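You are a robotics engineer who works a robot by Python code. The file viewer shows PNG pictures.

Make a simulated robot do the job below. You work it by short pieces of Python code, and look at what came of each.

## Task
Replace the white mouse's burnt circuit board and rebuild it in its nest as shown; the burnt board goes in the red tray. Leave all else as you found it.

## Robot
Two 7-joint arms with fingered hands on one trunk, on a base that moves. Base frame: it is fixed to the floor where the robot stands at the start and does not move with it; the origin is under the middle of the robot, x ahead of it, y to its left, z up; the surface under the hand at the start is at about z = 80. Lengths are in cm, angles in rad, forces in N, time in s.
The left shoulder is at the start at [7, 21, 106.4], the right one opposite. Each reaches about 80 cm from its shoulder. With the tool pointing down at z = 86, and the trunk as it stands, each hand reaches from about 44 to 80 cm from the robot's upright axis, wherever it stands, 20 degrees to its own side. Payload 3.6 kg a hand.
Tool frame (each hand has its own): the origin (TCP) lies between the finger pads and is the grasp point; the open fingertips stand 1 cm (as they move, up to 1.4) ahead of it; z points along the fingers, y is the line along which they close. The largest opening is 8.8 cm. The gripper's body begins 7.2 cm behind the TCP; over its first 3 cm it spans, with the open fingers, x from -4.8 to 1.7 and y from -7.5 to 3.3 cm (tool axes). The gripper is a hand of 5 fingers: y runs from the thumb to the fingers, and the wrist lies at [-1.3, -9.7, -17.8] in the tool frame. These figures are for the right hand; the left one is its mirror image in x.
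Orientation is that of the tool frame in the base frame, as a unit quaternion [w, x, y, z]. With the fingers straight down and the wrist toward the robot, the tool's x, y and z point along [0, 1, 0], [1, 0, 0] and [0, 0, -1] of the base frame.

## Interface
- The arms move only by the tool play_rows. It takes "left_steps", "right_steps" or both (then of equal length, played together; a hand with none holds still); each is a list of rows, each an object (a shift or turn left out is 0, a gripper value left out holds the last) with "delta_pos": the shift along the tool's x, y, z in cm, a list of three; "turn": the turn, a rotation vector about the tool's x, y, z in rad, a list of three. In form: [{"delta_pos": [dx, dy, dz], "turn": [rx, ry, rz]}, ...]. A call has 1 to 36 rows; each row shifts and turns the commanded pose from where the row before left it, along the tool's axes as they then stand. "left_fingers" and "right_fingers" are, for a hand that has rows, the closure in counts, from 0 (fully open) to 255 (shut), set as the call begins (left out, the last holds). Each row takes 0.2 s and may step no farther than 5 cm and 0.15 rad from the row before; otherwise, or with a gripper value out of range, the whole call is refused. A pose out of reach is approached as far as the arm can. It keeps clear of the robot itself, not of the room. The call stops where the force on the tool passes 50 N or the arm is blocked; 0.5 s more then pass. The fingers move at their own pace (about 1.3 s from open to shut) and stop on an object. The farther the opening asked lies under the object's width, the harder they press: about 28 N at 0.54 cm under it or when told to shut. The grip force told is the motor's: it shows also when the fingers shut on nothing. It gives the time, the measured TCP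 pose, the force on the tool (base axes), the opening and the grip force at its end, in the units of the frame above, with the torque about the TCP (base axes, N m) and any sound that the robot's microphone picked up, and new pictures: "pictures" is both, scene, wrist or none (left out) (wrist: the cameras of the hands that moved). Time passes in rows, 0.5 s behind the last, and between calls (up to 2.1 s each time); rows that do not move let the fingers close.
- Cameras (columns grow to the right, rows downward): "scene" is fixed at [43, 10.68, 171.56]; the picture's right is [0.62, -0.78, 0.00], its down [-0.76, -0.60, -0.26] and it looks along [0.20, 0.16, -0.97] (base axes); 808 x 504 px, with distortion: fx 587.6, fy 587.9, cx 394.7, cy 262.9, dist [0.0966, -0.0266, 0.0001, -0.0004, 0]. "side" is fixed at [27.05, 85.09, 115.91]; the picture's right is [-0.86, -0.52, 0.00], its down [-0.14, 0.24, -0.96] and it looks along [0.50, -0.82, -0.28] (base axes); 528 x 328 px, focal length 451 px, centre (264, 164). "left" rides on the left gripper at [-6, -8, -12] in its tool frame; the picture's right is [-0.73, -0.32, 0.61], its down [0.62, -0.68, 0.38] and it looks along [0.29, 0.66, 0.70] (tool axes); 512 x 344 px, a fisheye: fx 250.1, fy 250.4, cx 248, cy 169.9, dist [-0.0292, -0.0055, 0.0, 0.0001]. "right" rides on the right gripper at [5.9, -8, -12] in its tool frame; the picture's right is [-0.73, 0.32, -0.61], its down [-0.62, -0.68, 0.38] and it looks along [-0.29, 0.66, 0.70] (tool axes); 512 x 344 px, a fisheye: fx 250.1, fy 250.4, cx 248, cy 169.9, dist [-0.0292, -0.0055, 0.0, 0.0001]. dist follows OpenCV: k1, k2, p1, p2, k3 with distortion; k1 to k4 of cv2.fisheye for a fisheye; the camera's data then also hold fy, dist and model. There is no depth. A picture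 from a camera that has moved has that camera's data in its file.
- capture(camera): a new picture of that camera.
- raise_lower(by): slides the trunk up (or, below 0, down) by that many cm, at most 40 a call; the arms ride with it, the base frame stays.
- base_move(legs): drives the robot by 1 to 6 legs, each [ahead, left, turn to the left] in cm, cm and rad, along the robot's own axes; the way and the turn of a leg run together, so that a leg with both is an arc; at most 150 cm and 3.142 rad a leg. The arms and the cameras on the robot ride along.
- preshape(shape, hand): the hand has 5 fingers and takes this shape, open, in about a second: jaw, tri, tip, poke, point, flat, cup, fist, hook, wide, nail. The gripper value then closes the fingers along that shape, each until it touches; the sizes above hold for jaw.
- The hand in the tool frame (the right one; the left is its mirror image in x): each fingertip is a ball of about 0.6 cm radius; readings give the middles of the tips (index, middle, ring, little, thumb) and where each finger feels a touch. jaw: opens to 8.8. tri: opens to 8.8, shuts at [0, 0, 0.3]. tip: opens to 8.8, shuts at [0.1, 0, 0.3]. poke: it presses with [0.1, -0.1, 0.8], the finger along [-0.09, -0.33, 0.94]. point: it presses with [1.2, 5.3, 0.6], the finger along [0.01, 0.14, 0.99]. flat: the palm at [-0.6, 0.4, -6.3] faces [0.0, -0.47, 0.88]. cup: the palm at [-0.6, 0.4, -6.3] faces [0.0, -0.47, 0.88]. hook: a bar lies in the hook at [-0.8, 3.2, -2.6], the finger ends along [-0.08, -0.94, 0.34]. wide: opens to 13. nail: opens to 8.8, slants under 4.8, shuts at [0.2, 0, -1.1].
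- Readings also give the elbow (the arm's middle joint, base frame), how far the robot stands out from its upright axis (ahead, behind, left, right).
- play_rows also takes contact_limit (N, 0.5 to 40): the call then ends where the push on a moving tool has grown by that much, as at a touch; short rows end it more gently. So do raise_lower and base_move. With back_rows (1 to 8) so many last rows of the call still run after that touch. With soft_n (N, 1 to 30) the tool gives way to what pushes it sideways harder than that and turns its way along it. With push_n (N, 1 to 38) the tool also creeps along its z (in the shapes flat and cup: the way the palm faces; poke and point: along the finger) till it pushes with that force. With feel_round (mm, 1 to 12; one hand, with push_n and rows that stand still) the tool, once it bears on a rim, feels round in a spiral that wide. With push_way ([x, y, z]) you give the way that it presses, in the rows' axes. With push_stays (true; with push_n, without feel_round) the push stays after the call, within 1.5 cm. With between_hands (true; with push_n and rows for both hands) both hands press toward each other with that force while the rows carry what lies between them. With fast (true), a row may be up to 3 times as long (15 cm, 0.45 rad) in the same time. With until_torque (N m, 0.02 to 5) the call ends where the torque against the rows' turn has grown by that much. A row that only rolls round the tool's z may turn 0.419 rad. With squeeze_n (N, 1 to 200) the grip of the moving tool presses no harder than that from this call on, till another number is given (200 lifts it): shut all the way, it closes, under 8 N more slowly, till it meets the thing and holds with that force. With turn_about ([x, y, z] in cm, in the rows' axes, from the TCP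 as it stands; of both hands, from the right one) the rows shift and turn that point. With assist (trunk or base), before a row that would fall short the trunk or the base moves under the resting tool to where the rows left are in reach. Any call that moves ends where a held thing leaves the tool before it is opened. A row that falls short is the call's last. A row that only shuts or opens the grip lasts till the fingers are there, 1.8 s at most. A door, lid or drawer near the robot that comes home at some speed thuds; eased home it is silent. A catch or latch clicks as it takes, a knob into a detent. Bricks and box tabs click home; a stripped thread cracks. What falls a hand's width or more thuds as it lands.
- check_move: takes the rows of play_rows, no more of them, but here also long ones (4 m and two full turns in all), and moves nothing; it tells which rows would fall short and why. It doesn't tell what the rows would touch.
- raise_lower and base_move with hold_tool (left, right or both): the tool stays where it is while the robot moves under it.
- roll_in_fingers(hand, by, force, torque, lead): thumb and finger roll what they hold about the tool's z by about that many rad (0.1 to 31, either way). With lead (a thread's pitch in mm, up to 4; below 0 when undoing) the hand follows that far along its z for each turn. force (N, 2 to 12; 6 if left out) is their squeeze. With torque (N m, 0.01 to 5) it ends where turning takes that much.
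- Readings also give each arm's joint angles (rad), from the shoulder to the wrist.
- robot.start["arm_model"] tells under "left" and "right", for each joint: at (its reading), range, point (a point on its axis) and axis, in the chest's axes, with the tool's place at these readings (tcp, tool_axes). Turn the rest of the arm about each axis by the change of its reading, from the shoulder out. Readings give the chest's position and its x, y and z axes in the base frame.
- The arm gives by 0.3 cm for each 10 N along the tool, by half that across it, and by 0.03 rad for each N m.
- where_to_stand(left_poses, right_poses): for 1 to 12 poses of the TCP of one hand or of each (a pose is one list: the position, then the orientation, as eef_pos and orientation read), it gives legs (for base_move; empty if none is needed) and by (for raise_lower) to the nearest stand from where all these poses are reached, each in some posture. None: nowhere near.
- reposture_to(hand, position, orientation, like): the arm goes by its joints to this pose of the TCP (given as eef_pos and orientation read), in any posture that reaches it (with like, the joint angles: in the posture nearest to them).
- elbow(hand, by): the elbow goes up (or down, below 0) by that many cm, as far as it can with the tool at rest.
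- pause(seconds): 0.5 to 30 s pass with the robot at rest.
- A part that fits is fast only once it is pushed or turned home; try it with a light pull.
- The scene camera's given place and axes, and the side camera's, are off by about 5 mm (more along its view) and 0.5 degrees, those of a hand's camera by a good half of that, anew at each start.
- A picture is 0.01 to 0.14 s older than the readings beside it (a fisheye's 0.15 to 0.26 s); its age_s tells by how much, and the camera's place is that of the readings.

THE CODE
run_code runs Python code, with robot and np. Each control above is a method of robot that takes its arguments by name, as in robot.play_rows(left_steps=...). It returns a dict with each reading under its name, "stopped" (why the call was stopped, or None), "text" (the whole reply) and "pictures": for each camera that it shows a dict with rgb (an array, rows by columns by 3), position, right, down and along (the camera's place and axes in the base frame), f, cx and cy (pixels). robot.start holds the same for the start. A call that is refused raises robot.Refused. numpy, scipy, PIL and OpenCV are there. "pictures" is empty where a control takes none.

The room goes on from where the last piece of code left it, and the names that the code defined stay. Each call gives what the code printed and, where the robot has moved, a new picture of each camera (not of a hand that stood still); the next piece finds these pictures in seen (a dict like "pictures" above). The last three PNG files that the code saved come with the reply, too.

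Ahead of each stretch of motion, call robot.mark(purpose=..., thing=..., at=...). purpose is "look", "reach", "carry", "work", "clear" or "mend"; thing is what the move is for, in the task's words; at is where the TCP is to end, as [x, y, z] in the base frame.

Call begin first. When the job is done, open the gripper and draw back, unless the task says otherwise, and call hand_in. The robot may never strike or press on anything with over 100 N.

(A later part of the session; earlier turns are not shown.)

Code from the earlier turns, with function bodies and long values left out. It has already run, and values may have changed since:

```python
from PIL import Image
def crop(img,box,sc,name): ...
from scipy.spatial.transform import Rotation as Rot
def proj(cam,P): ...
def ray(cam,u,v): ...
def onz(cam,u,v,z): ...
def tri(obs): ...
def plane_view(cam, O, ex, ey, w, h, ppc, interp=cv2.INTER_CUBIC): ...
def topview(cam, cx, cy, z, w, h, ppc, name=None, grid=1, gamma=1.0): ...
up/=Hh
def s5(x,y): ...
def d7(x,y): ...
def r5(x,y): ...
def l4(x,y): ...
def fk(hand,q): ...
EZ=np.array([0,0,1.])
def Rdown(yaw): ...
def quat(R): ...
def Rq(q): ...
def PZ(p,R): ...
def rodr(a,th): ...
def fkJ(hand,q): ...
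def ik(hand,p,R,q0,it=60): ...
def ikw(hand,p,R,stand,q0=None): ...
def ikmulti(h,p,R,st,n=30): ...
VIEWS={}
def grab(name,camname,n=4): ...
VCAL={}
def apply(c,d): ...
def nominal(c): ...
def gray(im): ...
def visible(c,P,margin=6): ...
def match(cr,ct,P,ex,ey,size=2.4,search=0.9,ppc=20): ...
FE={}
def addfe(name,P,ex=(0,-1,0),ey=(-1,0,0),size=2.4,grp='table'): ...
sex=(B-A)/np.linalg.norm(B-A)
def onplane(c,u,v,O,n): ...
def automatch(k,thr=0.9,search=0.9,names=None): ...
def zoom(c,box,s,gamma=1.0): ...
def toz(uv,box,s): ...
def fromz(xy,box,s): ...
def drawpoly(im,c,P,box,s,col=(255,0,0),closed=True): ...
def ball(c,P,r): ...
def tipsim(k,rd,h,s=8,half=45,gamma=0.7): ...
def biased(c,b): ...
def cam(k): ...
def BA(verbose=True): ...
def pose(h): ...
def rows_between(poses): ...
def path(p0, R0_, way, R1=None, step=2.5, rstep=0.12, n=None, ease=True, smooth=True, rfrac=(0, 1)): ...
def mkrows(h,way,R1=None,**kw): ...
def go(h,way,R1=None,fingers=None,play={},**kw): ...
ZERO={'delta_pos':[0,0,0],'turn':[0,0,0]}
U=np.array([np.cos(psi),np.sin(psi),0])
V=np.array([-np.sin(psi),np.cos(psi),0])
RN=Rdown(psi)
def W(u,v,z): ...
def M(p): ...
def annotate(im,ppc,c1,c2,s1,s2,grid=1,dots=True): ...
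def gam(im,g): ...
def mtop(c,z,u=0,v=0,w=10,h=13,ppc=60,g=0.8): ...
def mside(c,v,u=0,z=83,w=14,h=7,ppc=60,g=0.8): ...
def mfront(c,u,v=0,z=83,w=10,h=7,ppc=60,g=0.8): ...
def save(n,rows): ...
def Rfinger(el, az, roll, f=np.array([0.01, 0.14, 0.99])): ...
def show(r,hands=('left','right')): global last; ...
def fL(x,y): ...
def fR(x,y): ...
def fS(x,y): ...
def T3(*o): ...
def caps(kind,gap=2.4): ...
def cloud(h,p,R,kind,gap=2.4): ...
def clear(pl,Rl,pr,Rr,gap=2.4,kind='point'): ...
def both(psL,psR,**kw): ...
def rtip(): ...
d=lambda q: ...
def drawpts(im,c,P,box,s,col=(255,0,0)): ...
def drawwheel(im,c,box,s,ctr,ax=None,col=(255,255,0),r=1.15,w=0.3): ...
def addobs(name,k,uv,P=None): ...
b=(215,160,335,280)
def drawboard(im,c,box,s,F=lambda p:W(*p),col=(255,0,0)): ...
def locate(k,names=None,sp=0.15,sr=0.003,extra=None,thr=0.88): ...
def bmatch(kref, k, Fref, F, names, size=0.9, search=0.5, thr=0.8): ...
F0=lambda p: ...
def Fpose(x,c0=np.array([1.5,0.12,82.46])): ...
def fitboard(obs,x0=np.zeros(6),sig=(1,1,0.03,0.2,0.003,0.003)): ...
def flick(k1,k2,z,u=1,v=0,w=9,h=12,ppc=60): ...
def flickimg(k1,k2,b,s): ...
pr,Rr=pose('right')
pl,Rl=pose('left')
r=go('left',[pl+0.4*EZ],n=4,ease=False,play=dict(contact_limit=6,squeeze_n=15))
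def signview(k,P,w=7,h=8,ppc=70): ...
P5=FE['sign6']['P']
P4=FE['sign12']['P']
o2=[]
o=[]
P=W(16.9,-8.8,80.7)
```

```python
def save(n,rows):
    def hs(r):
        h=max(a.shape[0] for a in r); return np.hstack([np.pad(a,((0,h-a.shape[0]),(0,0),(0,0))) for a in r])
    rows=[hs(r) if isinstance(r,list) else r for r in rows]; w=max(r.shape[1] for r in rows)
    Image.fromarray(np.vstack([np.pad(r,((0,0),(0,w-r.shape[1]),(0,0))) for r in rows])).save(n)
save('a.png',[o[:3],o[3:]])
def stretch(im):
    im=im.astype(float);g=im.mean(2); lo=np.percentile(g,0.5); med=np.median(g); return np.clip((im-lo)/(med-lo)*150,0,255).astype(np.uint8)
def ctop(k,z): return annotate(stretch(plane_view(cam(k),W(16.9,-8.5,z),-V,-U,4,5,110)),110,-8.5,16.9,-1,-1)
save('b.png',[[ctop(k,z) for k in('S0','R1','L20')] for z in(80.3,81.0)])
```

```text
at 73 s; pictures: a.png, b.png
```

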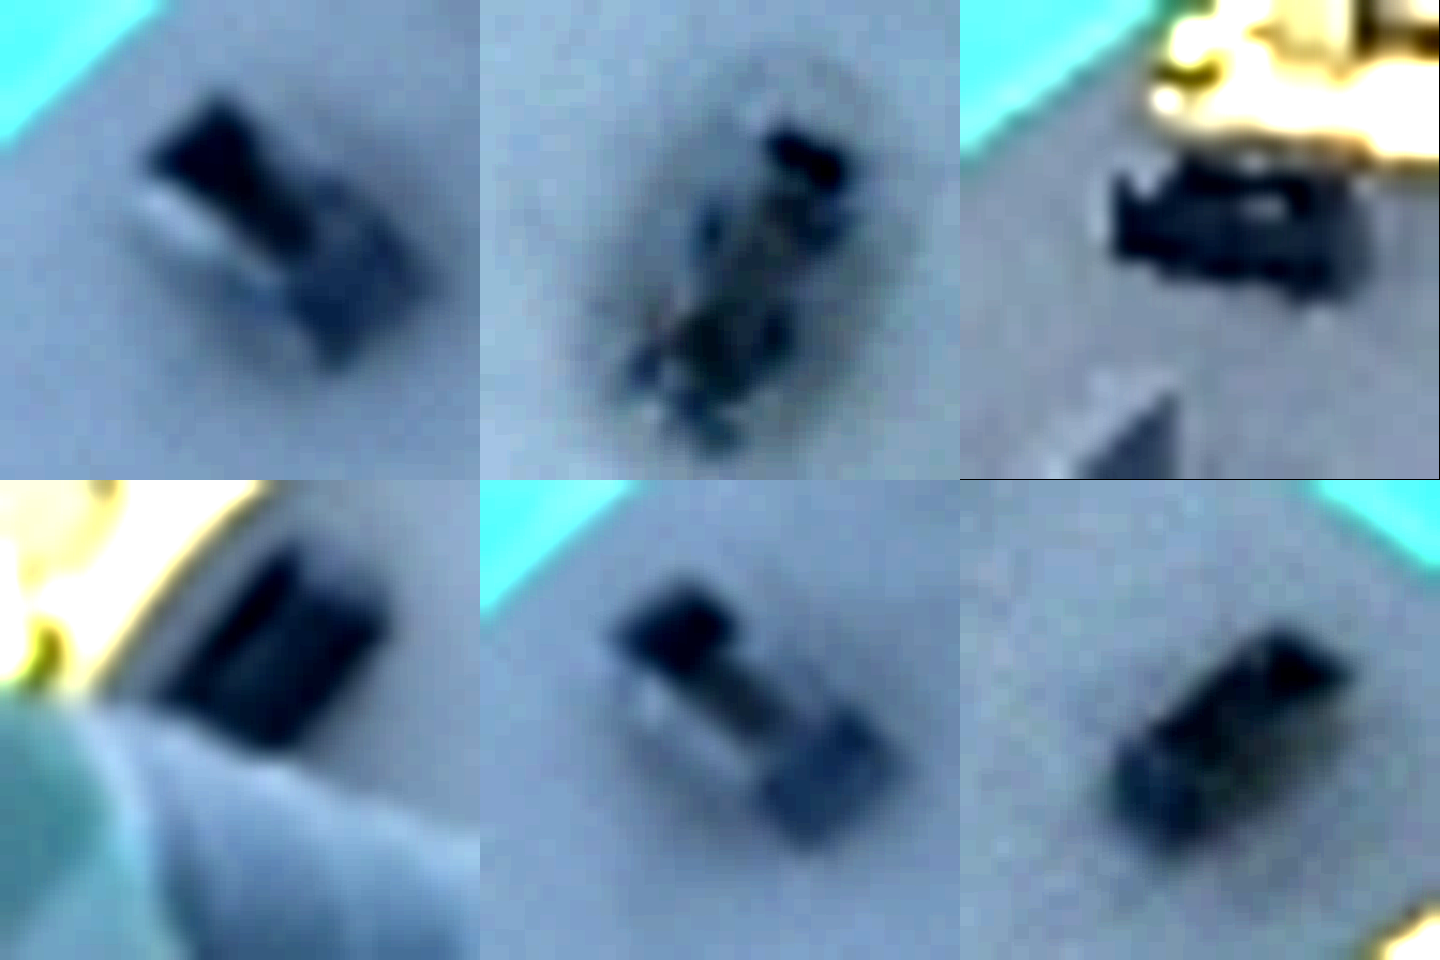

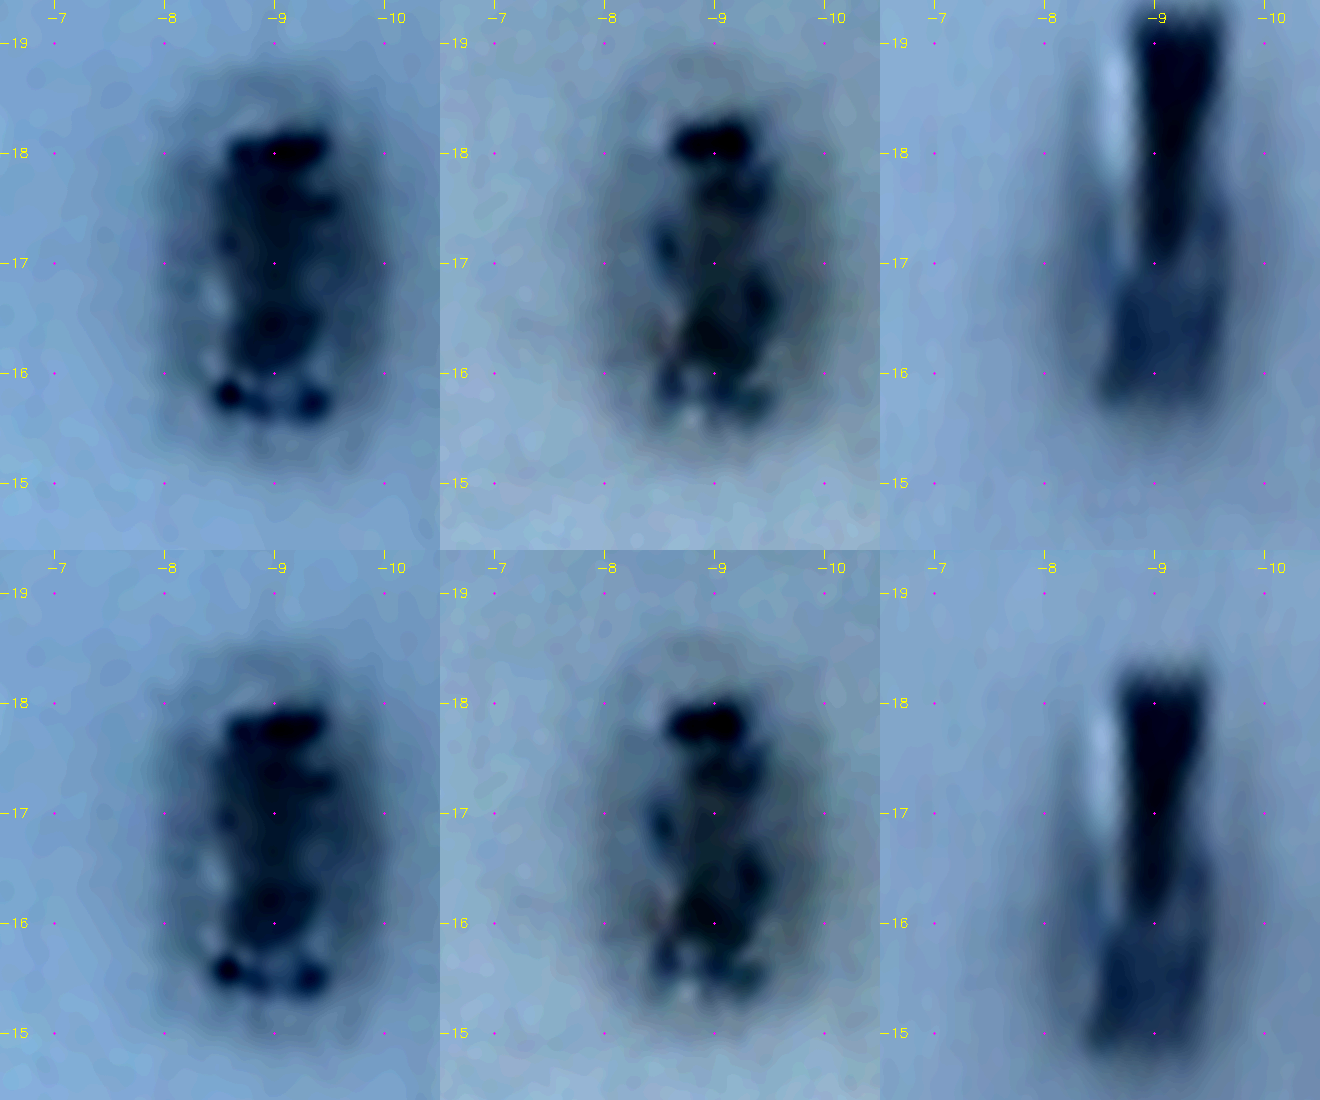

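```python
robot.mark(purpose='mend',thing="white mouse's scroll wheel",at=[float(a) for a in W(2.85,0.19,83.7)])
r=robot.play_rows(left_steps=[ZERO],left_fingers=168); show(r,('left',))
pr,Rr=pose('right')
r=robot.play_rows(right_steps=[ZERO]*5,push_n=14,push_way=[float(a) for a in Rr.T@-EZ],push_stays=True); show(r)
grab('L21','left'); c=locate('L21')
x=fitboard({'L21':bmatch('L17','L21',F0,F0,['bR','bL','pFR','pRL','dpi'])})
wc=Fpose(x)((2.8,0.14,83.16)); tgt=wc+0.53*EZ+0.05*V+0.12*U
pl,Rl=pose('left'); dL=tgt-c['tcp']; print(M(pl+dL)-M(pl))
r=go('left',[pl+dL],n=5,play=dict(contact_limit=2.5)); show(r); print(r['left_fingertips'])
grab('L22','left');grab('D22','side'); c=locate('L22')
x=fitboard({'L22':bmatch('L17','L22',F0,F0,['bR','bL','pFR','pRL'])}); wc=Fpose(x)((2.8,0.14,83.16))
print('wheel in tool',c['Rt'].T@(wc-c['tcp']))
save('a.png',[[zoom(VIEWS['L22'],b,6,0.7),zoom(VIEWS['D22'],(275,200,355,255),9,0.7)]])
```

```text
t 74.7 stopped: None
  left [58.86, 19.46, 84.9] M [ 2.87  0.3  84.9 ] [-0.001, 0.664, 0.747, 0.002] F [0.6, 0.5, -0.5] T [0.02, 0.04, 0.01] gap 3.24 grip 0.1 q [2.073, 0.286, -2.185, 2.201, 1.072, -1.216, 2.157]
  | left_mean force: [0.0, 0.01, 0.72]
  | right_mean force: [-0.96, -3.24, 23.65]
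  | right_still pressing with: 24
  | right_touch: [[1.14, 5.38, 0.28], -, -, -, -]
t 76.0 stopped: None
  left [58.91, 19.44, 84.78] M [ 2.91  0.27 84.78] [-0.001, 0.664, 0.747, 0.002] F [0.3, -0.6, -0.1] T [0.0, 0.0, -0.01] gap 3.24 grip 0.1 q [2.073, 0.288, -2.185, 2.203, 1.072, -1.218, 2.157]
  right [52.57, 14.12, 81.25] M [-4.02 -4.25 81.25] [-0.185, 0.368, 0.881, 0.233] F [0.1, -0.9, 19.0] T [0.75, -0.55, -0.02] gap 8.06 grip 0.1 q [1.162, 1.009, -1.641, 2.283, -2.306, 0.367, -2.201]
  | left_mean force: [0.17, 0.21, 0.12]
  | right_mean force: [-0.26, -0.76, 19.89]
  | right_still pressing with: 14
  | right_touch: [[0.9, 5.09, 0.31], -, -, -, -]
L21 17 med 0.13 corr [ 0.036 -0.142  0.052 -0.001 -0.004  0.002] sd [0.02 0.03 0.03] tcp M [ 2.93  0.13 84.83]
board [-0.007 -0.016 -0.003 -0.     0.    -0.   ] sd [0.02  0.018 0.027 0.006 0.003 0.003] res 0.23 {'L21': ['bR', 'bL', 'pRL']}
[-0.01972792  0.04547763 -1.14483554]
t 77.7 stopped: None
  left [58.89, 19.47, 83.84] M [ 2.9   0.31 83.84] [-0.001, 0.664, 0.747, 0.002] F [0.0, 0.5, 0.5] T [0.0, 0.0, 0.01] gap 3.24 grip 0.1 q [2.051, 0.284, -2.199, 2.204, 1.038, -1.22, 2.176]
  | right_still pressing with: 14
  | right_touch: [[0.93, 5.1, 0.43], -, -, -, -]
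t 77.7 stopped: None
  left [58.89, 19.47, 83.84] M [ 2.9   0.31 83.84] [-0.001, 0.664, 0.747, 0.002] F [0.0, 0.5, 0.5] T [0.0, 0.0, 0.01] gap 3.24 grip 0.1 q [2.051, 0.284, -2.199, 2.204, 1.038, -1.22, 2.176]
  right [52.6, 14.09, 81.25] M [-3.99 -4.28 81.25] [-0.187, 0.37, 0.881, 0.23] F [0.1, -1.6, 12.4] T [0.53, -0.4, -0.08] gap 8.06 grip 0.0 q [1.168, 1.007, -1.641, 2.285, -2.299, 0.377, -2.197]
  | right_still pressing with: 14
  | right_touch: [[0.93, 5.1, 0.43], -, -, -, -]
[[0.02, 2.06, 0.31], [0.73, -0.36, -4.02], [2.07, -0.64, -4.55], [2.97, -0.73, -5.22], [-0.06, -2.19, 0.22]]
L22 15 med 0.11 corr [ 0.056 -0.076  0.055 -0.001 -0.003  0.004] sd [0.02 0.03 0.02] tcp M [ 2.94  0.22 83.9 ]
board [ 0.002 -0.021 -0.006 -0.003  0.001  0.   ] sd [0.02  0.018 0.027 0.005 0.003 0.003] res 0.33 {'L22': ['bR', 'bL', 'pRL']}
wheel in tool [-0.11070949 -0.14536973  0.74059869]
at 78 s; pictures: scene, right, left, side, a.png
```

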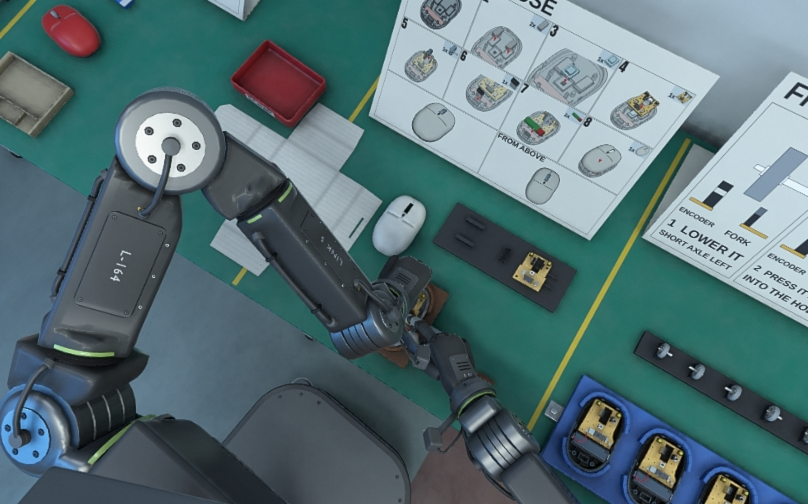

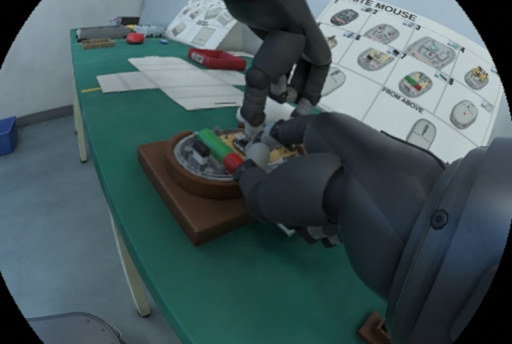

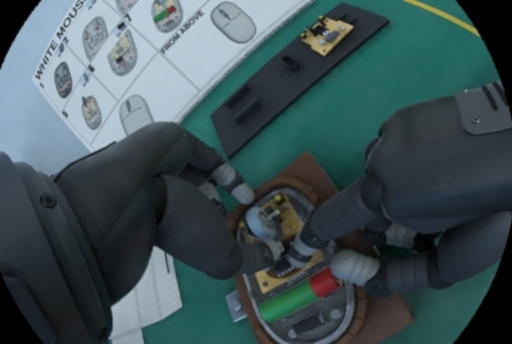

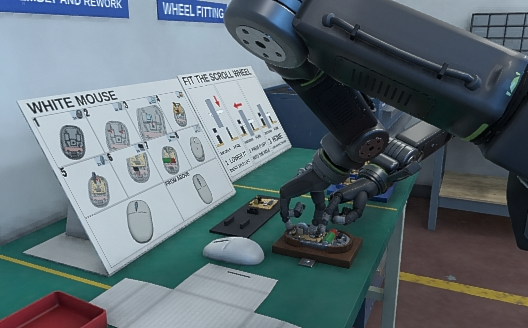

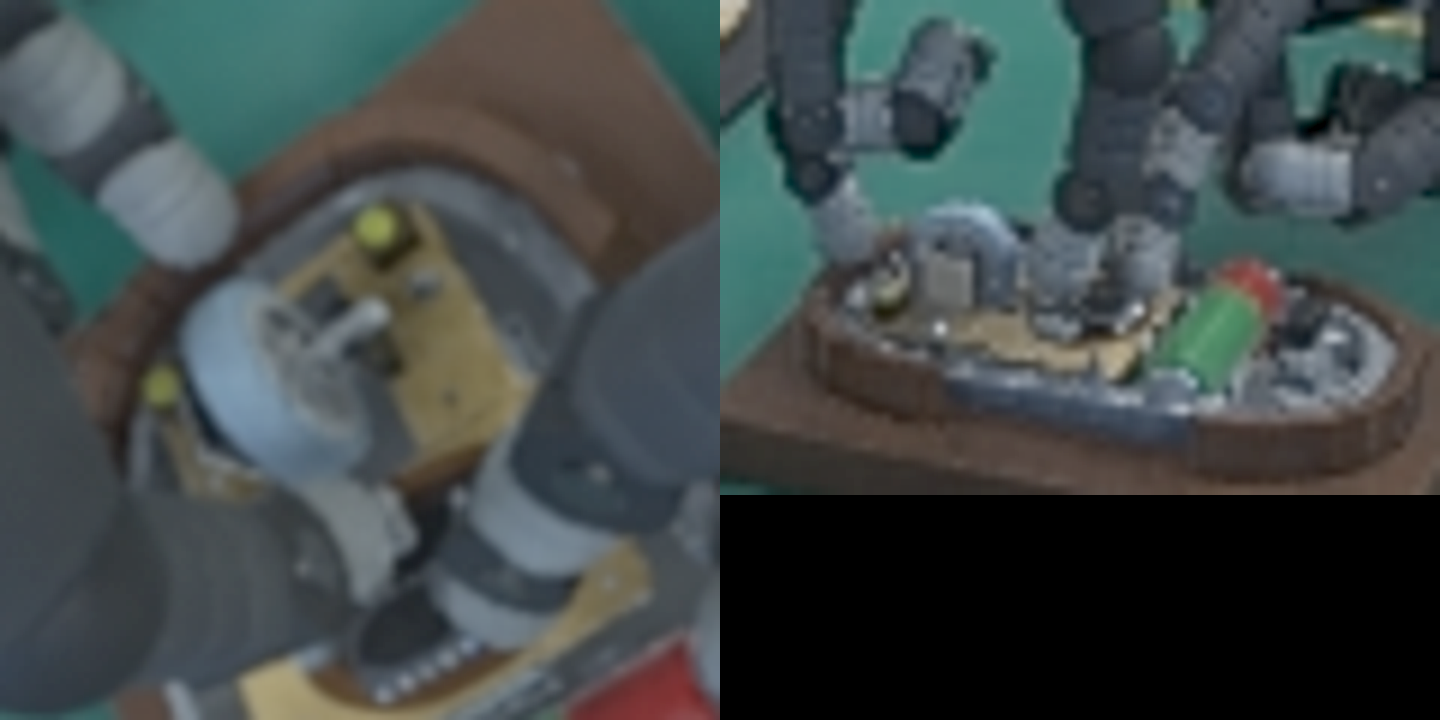

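```python
pl,Rl=pose('left')
r=go('left',[pl-0.27*EZ-0.07*V],n=3,ease=False,play=dict(contact_limit=2))
r=robot.play_rows(left_steps=[ZERO]*3,left_fingers=255,squeeze_n=16); show(r); print(r['left_fingertips'])
grab('Lwh','left');grab('Dwh','side'); c=locate('Lwh')
xw=fitboard({'Lwh':bmatch('L17','Lwh',F0,F0,['bR','bL','pFR','pRL'])})
WH_TOOL=c['Rt'].T@(Fpose(xw)((2.8,0.14,83.16))-c['tcp']);print('wheel in tool',WH_TOOL)
pl,Rl=pose('left')
robot.mark(purpose='work',thing="white mouse's scroll wheel",at=[float(a) for a in pl-0.4*V])
r=go('left',[pl-0.5*V],n=5,ease=False,play=dict(contact_limit=7)); show(r); print(r['left_fingertips'])
grab('L23','left');grab('D23','side')
save('a.png',[[zoom(VIEWS['Lwh'],b,6,0.7),zoom(VIEWS['L23'],b,6,0.7)]]);save('b.png',[[zoom(VIEWS[k],(275,200,355,255),9,0.7) for k in('Dwh','D23')]])
```

```text
t 78.8 stopped: stopped in row 3 (left hand): the force on the tool changed by as much as was asked; the commanded pose now lies on the row's line, as far along as the tool got
  left [58.97, 19.53, 83.72] M [ 2.98  0.36 83.72] [-0.001, 0.664, 0.747, 0.002] F [-0.1, 0.4, 3.1] T [-0.01, 0.06, 0.0] gap 3.01 grip 0.1 q [2.047, 0.284, -2.199, 2.203, 1.038, -1.22, 2.176]
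  | left_touch: [-, -, -, -, [-0.02, -2.11, 0.95]]
  | right_still pressing with: 14
  | right_touch: [[0.98, 5.42, 0.31], -, -, -, -]
  | stopped in row 3 (left hand): the force on the tool changed by as much as was asked; the commanded pose now lies on the row's line, as far along as the tool got
t 81.3 stopped: None
  left [58.87, 19.14, 83.78] M [ 2.840e+00 -2.000e-02  8.378e+01] [0.001, 0.667, 0.745, -0.001] F [-1.2, -14.7, -0.1] T [-0.08, 0.1, -0.14] gap 1.51 grip 15.4 q [2.044, 0.286, -2.197, 2.203, 1.031, -1.211, 2.176]
  right [52.64, 13.82, 81.17] M [-3.98 -4.56 81.17] [-0.187, 0.367, 0.882, 0.231] F [-0.8, -1.7, 13.8] T [0.58, -0.5, 0.04] gap 0.0 grip 0.1 q [1.162, 1.002, -1.642, 2.279, -2.306, 0.375, -2.199]
  | left_mean force: [-1.11, -6.01, 0.77]
  | left_touch: [[0.01, 0.6, 0.55], -, -, -, [0.63, -2.13, 0.89]]
  | right_mean force: [-0.57, -1.98, 13.06]
  | right_still pressing with: 14
  | right_touch: [[0.97, 5.32, 0.24], -, -, -, -]
[[-0.39, 0.59, 0.14], [0.66, -0.25, -4.92], [2.08, -0.52, -5.38], [3.06, -0.51, -5.91], [0.53, -1.95, 0.28]]
Lwh 16 med 0.10 corr [-0.04  -0.212 -0.035 -0.001 -0.001  0.002] sd [0.02 0.03 0.02] tcp M [ 2.77 -0.23 83.75]
board [ 0.017  0.093 -0.022  0.03   0.     0.   ] sd [0.019 0.017 0.027 0.006 0.003 0.003] res 0.44 {'Lwh': ['bR', 'pFR', 'pRL']}
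wheel in tool [0.49935726 0.03878508 0.6056723 ]
t 82.9 stopped: None
  left [58.83, 18.93, 83.71] M [ 2.77 -0.22 83.71] [-0.001, 0.665, 0.747, 0.0] F [-3.9, -1.8, 1.3] T [-0.02, 0.06, -0.04] gap 1.49 grip 15.8 q [2.04, 0.271, -2.19, 2.189, 1.045, -1.222, 2.173]
  | left_touch: [[-0.09, 0.48, 0.22], -, -, -, [0.65, -2.06, 0.85]]
  | right_still pressing with: 14
  | right_touch: [[0.95, 5.32, 0.26], -, -, -, -]
t 82.9 stopped: None
  left [58.83, 18.93, 83.71] M [ 2.77 -0.22 83.71] [-0.001, 0.665, 0.747, 0.0] F [-3.9, -1.8, 1.3] T [-0.02, 0.06, -0.04] gap 1.49 grip 15.8 q [2.04, 0.271, -2.19, 2.189, 1.045, -1.222, 2.173]
  right [52.54, 13.88, 81.08] M [-4.08 -4.48 81.08] [-0.186, 0.368, 0.881, 0.233] F [-0.2, -2.0, 16.2] T [0.68, -0.5, -0.08] gap 0.0 grip 0.0 q [1.159, 1.007, -1.641, 2.281, -2.307, 0.368, -2.201]
  | left_touch: [[-0.09, 0.48, 0.22], -, -, -, [0.65, -2.06, 0.85]]
  | right_still pressing with: 14
  | right_touch: [[0.95, 5.32, 0.26], -, -, -, -]
[[-0.17, 0.63, 0.09], [0.66, -0.25, -4.92], [2.07, -0.39, -5.6], [3.09, -0.53, -5.92], [0.53, -1.95, 0.28]]
at 83 s; pictures: scene, right, left, side, a.png, b.png
```

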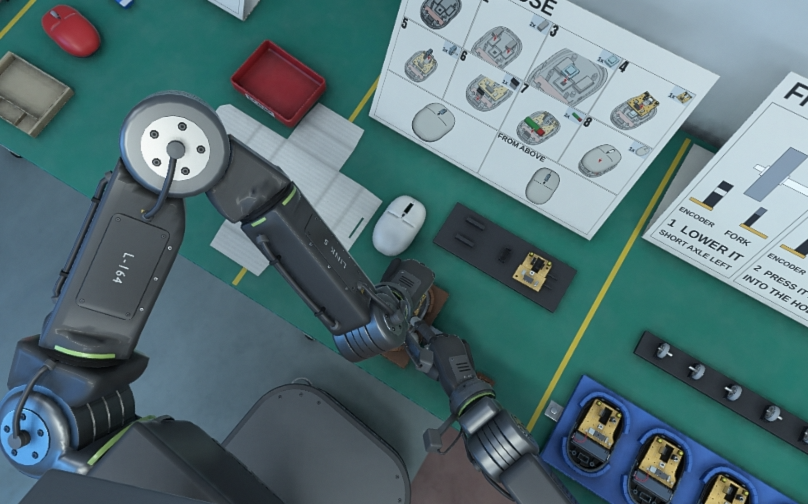

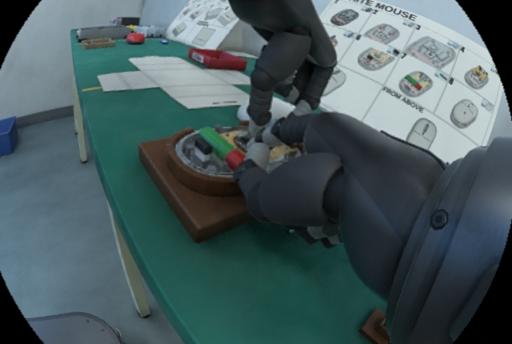

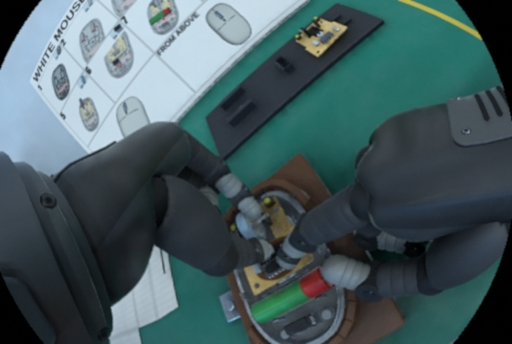

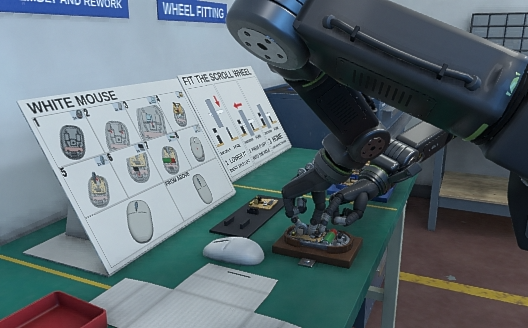

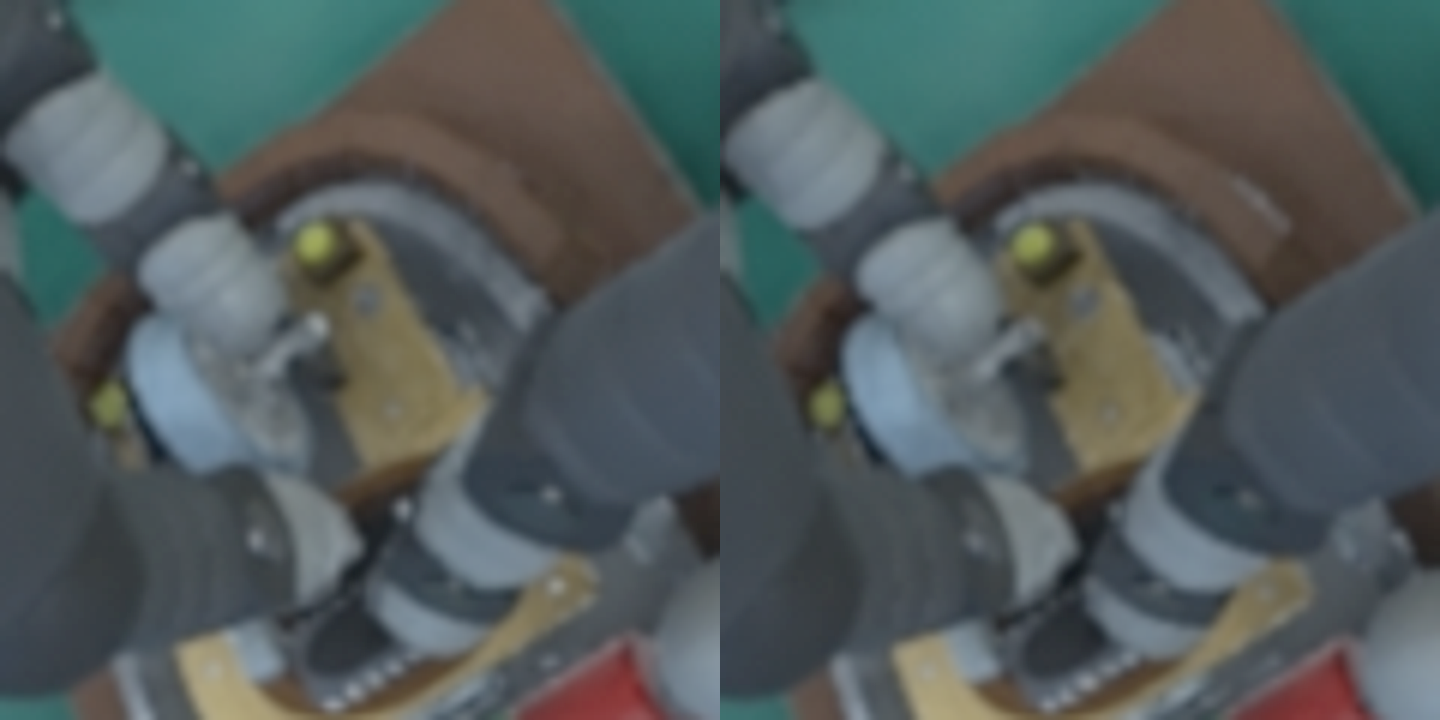

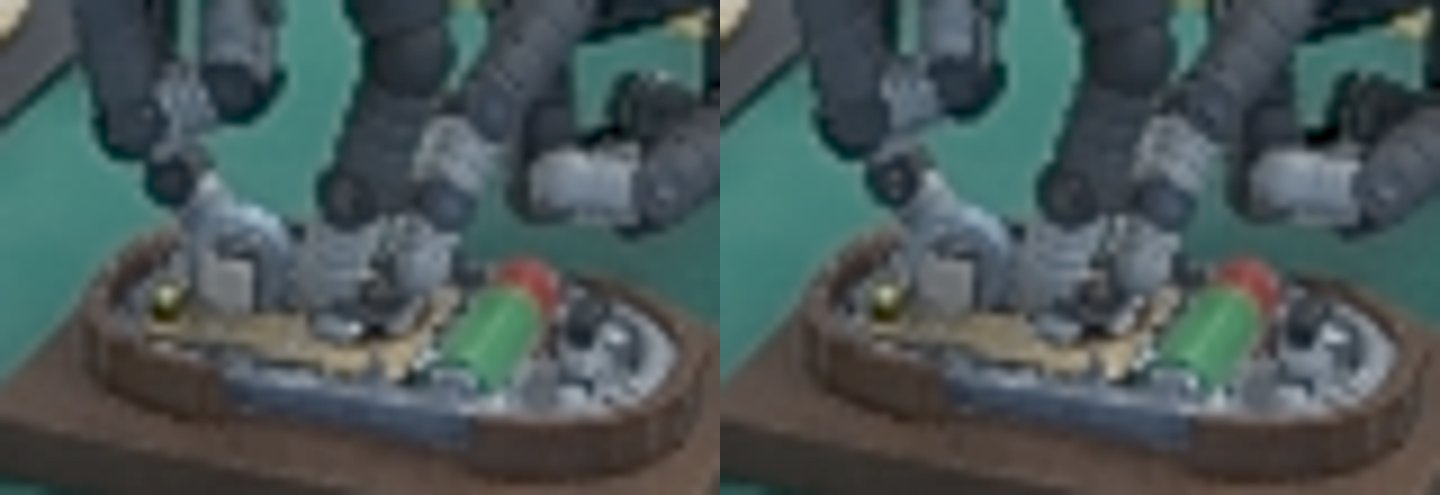

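```python
RW=Rot.from_rotvec(0.12*V).as_matrix()@RN
WT=np.array([-0.05,-0.15,0.60])
pl,Rl=pose('left')
wc=W(2.8,0.2,83.16); tgt=wc-RW@WT+0.25*EZ
robot.mark(purpose='mend',thing="white mouse's scroll wheel",at=[float(a) for a in tgt])
r=robot.play_rows(left_steps=[ZERO],left_fingers=166); show(r,('left',))
pl,Rl=pose('left')
r=go('left',[pl+0.5*EZ,tgt+0.1*V],RW,n=4,rfrac=(0.25,1)); show(r); print(r['left_fingertips'])
grab('L24','left');grab('D24','side'); c=locate('L24')
x=fitboard({'L24':bmatch('L17','L24',F0,F0,['bR','bL','pFR','pRL','dpi'])}); wc=Fpose(x)((2.8,0.14,83.16))
print('wheel in tool',c['Rt'].T@(wc-c['tcp']))
im=zoom(c,b,7,0.7);drawboard(im,c,b,7,Fpose(x));drawwheel(im,c,b,7,wc)
save('a.png',[[im,zoom(VIEWS['D24'],(275,200,355,255),9,0.7)]])
```

```text
t 85.2 stopped: None
  left [58.85, 18.94, 83.76] M [ 2.79 -0.22 83.76] [-0.001, 0.665, 0.747, 0.001] F [0.0, 0.6, 2.0] T [-0.02, -0.07, -0.01] gap 3.05 grip 0.0 q [2.042, 0.271, -2.189, 2.192, 1.049, -1.223, 2.173]
  | left_mean force: [-1.02, -0.55, 0.99]
  | left_touch: [[-0.31, 2.42, 0.98], -, -, -, [-0.17, -2.49, 0.86]]
  | right_mean force: [0.3, -1.46, 14.85]
  | right_still pressing with: 14
  | right_touch: [[1.03, 5.34, 0.27], -, -, -, -]
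t 86.6 stopped: None
  left [59.05, 19.54, 83.89] M [ 3.06  0.36 83.89] [-0.038, 0.662, 0.747, -0.047] F [0.2, -0.6, 3.6] T [0.0, -0.06, -0.01] gap 3.07 grip 0.1 q [2.039, 0.33, -2.168, 2.133, 1.187, -1.147, 2.019]
  | left_touch: [[-0.27, 2.31, 1.1], -, -, -, -]
  | right_still pressing with: 14
  | right_touch: [[0.87, 5.31, 0.28], -, -, -, -]
t 86.6 stopped: None
  left [59.05, 19.54, 83.89] M [ 3.06  0.36 83.89] [-0.038, 0.662, 0.747, -0.047] F [0.2, -0.6, 3.6] T [0.0, -0.06, -0.01] gap 3.07 grip 0.1 q [2.039, 0.33, -2.168, 2.133, 1.187, -1.147, 2.019]
  right [52.61, 13.93, 81.18] M [-4.   -4.44 81.18] [-0.186, 0.369, 0.881, 0.232] F [-0.6, -0.9, 14.4] T [0.62, -0.48, -0.04] gap 0.0 grip 0.0 q [1.161, 1.007, -1.639, 2.281, -2.306, 0.372, -2.199]
  | left_touch: [[-0.27, 2.31, 1.1], -, -, -, -]
  | right_still pressing with: 14
  | right_touch: [[0.87, 5.31, 0.28], -, -, -, -]
[[0.04, 2.04, 0.23], [0.61, -0.33, -3.94], [2.13, -0.57, -4.58], [3.09, -0.64, -5.17], [0.02, -2.27, 0.26]]
L24 13 med 0.13 corr [ 0.05  -0.16   0.114  0.002 -0.003  0.003] sd [0.02 0.03 0.02] tcp M [ 3.09  0.19 84.  ]
board [ 0.01   0.065 -0.007  0.024  0.    -0.   ] sd [0.015 0.016 0.027 0.005 0.003 0.003] res 0.22 {'L24': ['bR', 'bL', 'pFR', 'pRL']}
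wheel in tool [ 0.05044337 -0.18372064  0.87828382]
at 87 s; pictures: scene, left, side, a.png
```

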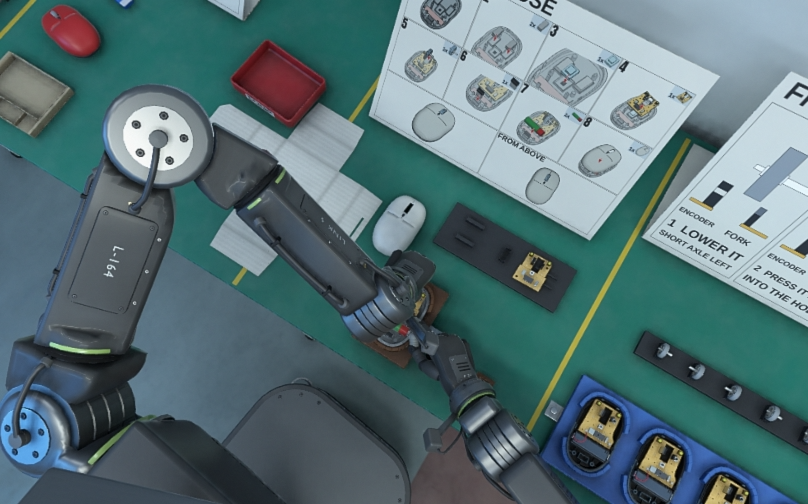

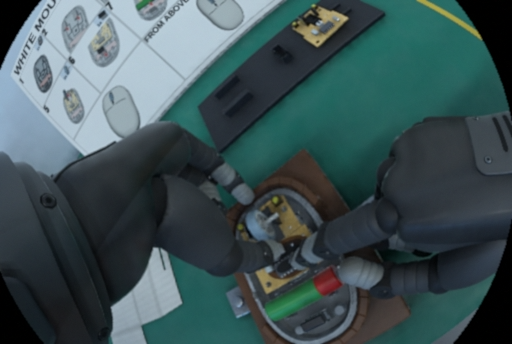

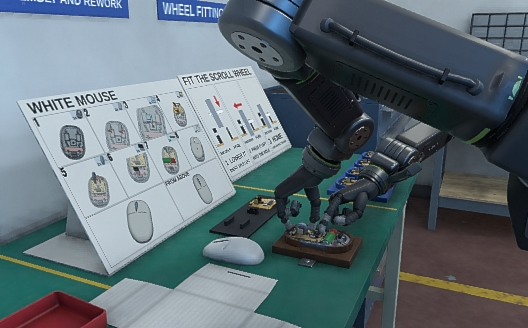

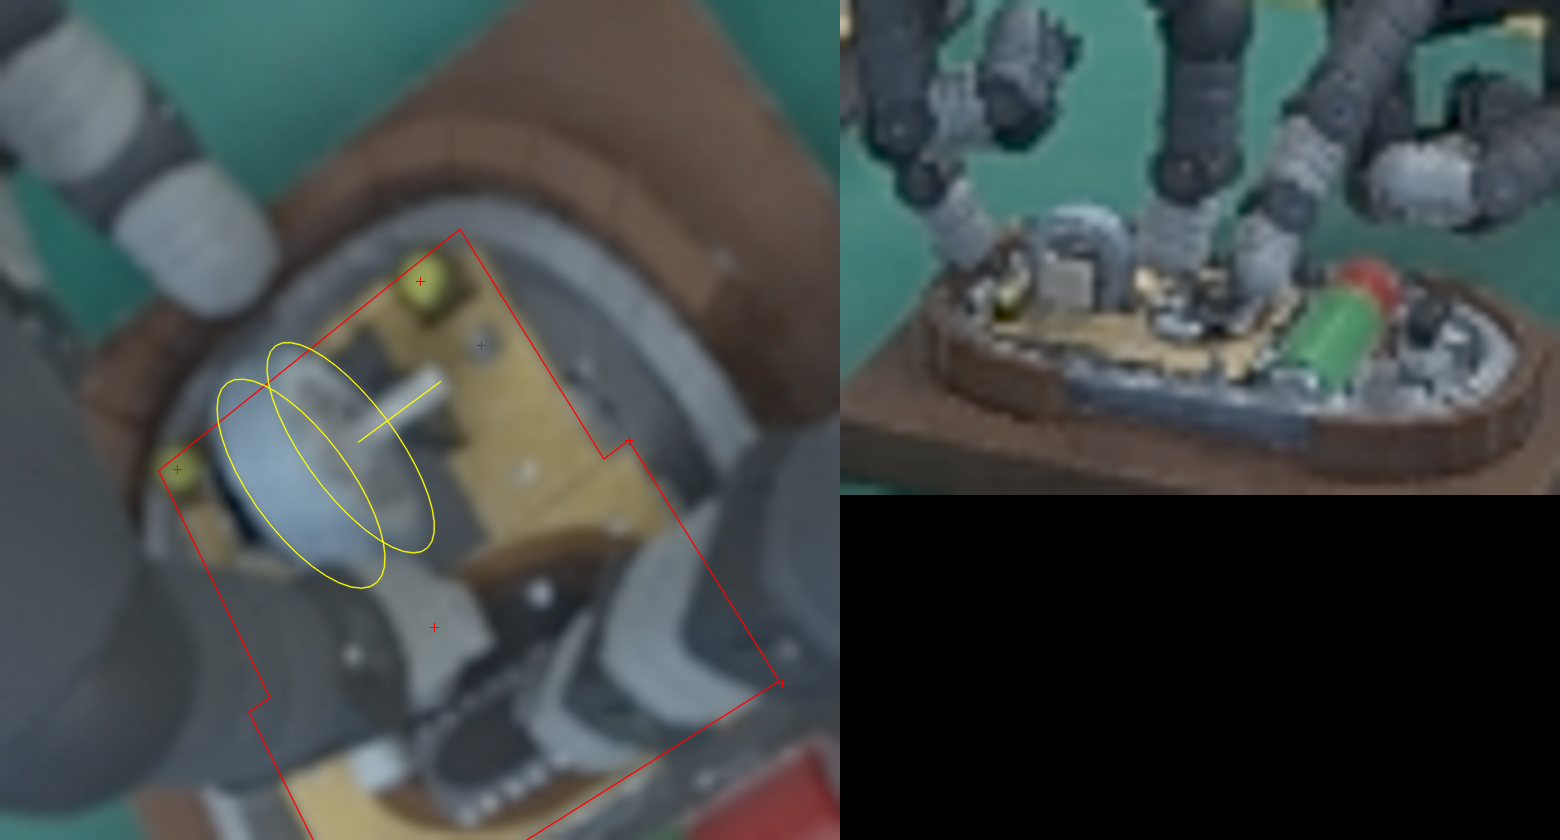

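```python
pl,Rl=pose('left')
RW=Rot.from_rotvec(0.04*V).as_matrix()@RN
dL=(wc-RW@np.array([-0.03,-0.15,0.76]))-c['tcp']; print(M(pl+dL)-M(pl))
r=go('left',[pl+dL+0.08*EZ],RW,n=3); print(r['left_fingertips'])
grab('L25','left'); c=locate('L25')
x=fitboard({'L25':bmatch('L17','L25',F0,F0,['bR','bL','pFR','pRL','dpi'])}); wc=Fpose(x)((2.8,0.14,83.16))
print('wheel in tool',c['Rt'].T@(wc-c['tcp']))
```

```text
[-0.10532723  0.07580858 -0.09749701]
t 87.6 stopped: None
  left [59.08, 19.61, 83.86] M [ 3.1   0.42 83.86] [-0.014, 0.664, 0.747, -0.014] F [-0.5, -0.2, 1.5] T [-0.02, -0.05, 0.03] gap 2.71 grip 0.0 q [2.04, 0.307, -2.182, 2.18, 1.087, -1.199, 2.117]
  | left_touch: [[-0.28, 2.43, 1.1], -, -, -, -]
  | right_still pressing with: 14
  | right_touch: [[0.99, 5.47, 0.32], -, -, -, -]
[[0.02, 2.18, 0.5], [0.61, -0.33, -3.94], [2.13, -0.57, -4.58], [3.09, -0.64, -5.17], [0.02, -2.27, 0.26]]
L25 15 med 0.10 corr [-0.028 -0.104  0.03  -0.001  0.005  0.004] sd [0.02 0.03 0.03] tcp M [ 3.06  0.32 83.89]
board [-0.021  0.075 -0.003  0.025  0.     0.   ] sd [0.017 0.016 0.026 0.005 0.003 0.003] res 0.33 {'L25': ['bR', 'bL', 'pFR', 'pRL']}
wheel in tool [-0.07524681 -0.25160598  0.74537162]
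at 88 s; pictures: scene, right, left, side
```

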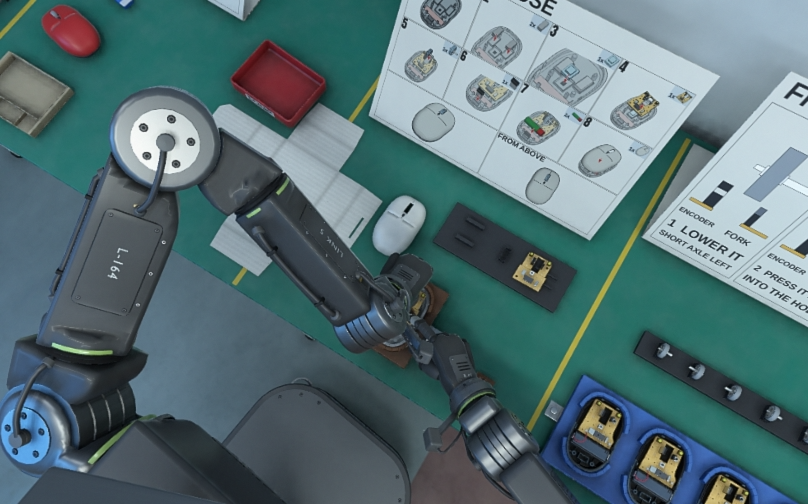

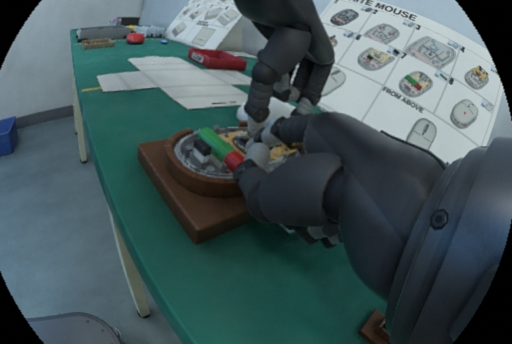

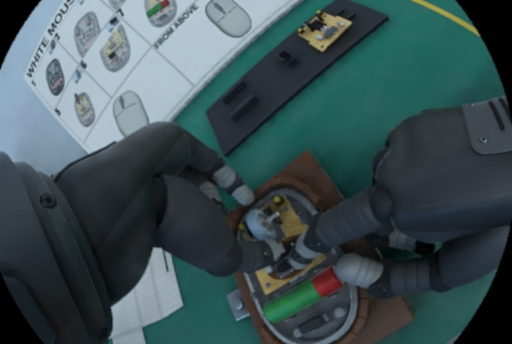

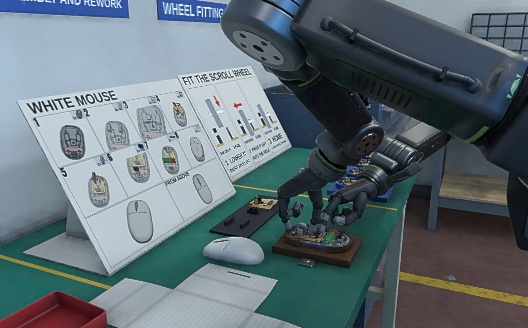

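```python
pl,Rl=pose('left')
rows=rows_between(path(pl,Rl,[pl+0.06*EZ-0.08*U-0.03*V],n=1))
r=robot.play_rows(left_steps=rows+[ZERO]*3,left_fingers=255,squeeze_n=13); show(r); print(r['left_fingertips'])
grab('Lwh','left');grab('Dwh','side'); c=locate('Lwh')
xw=fitboard({'Lwh':bmatch('L17','Lwh',F0,F0,['bR','bL','pFR','pRL'])})
WH_TOOL=c['Rt'].T@(Fpose(xw)((2.8,0.14,83.16))-c['tcp']);print('wheel in tool',WH_TOOL)
save('a.png',[[zoom(VIEWS['Lwh'],b,7,0.7),zoom(VIEWS['Dwh'],(275,200,355,255),9,0.7)]])
```

```text
t 89.0 stopped: None
  left [58.85, 19.69, 83.88] M [ 2.88  0.53 83.88] [-0.015, 0.662, 0.749, -0.014] F [-0.6, 3.1, 1.6] T [0.0, 0.01, 0.12] gap 1.4 grip 13.5 q [2.042, 0.307, -2.18, 2.183, 1.091, -1.204, 2.121]
  right [52.49, 13.94, 81.11] M [-4.12 -4.42 81.11] [-0.186, 0.369, 0.881, 0.232] F [-0.5, -2.3, 16.1] T [0.69, -0.48, -0.09] gap 8.05 grip 0.1 q [1.159, 1.009, -1.639, 2.283, -2.307, 0.37, -2.199]
  | left_mean force: [0.71, 1.79, 0.7]
  | left_touch: [[-0.6, 0.84, 0.41], -, -, -, [-0.04, -1.35, 0.35]]
  | right_mean force: [-0.28, -2.52, 15.01]
  | right_still pressing with: 14
  | right_touch: [[1.03, 5.37, 0.25], -, -, -, -]
[[-0.57, 1.21, 0.46], [0.64, -0.31, -4.49], [2.07, -0.62, -5.17], [3.01, -0.59, -5.55], [-0.11, -1.65, 0.31]]
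Lwh 15 med 0.10 corr [ 0.018 -0.069  0.055  0.    -0.002  0.003] sd [0.02 0.03 0.02] tcp M [ 2.89  0.46 83.93]
board [-0.028 -0.013 -0.015 -0.012  0.     0.001] sd [0.017 0.016 0.026 0.005 0.003 0.003] res 0.55 {'Lwh': ['bR', 'bL', 'pFR', 'pRL']}
wheel in tool [-0.34855756 -0.09224639  0.79320411]
at 89 s; pictures: scene, left, side, a.png
```

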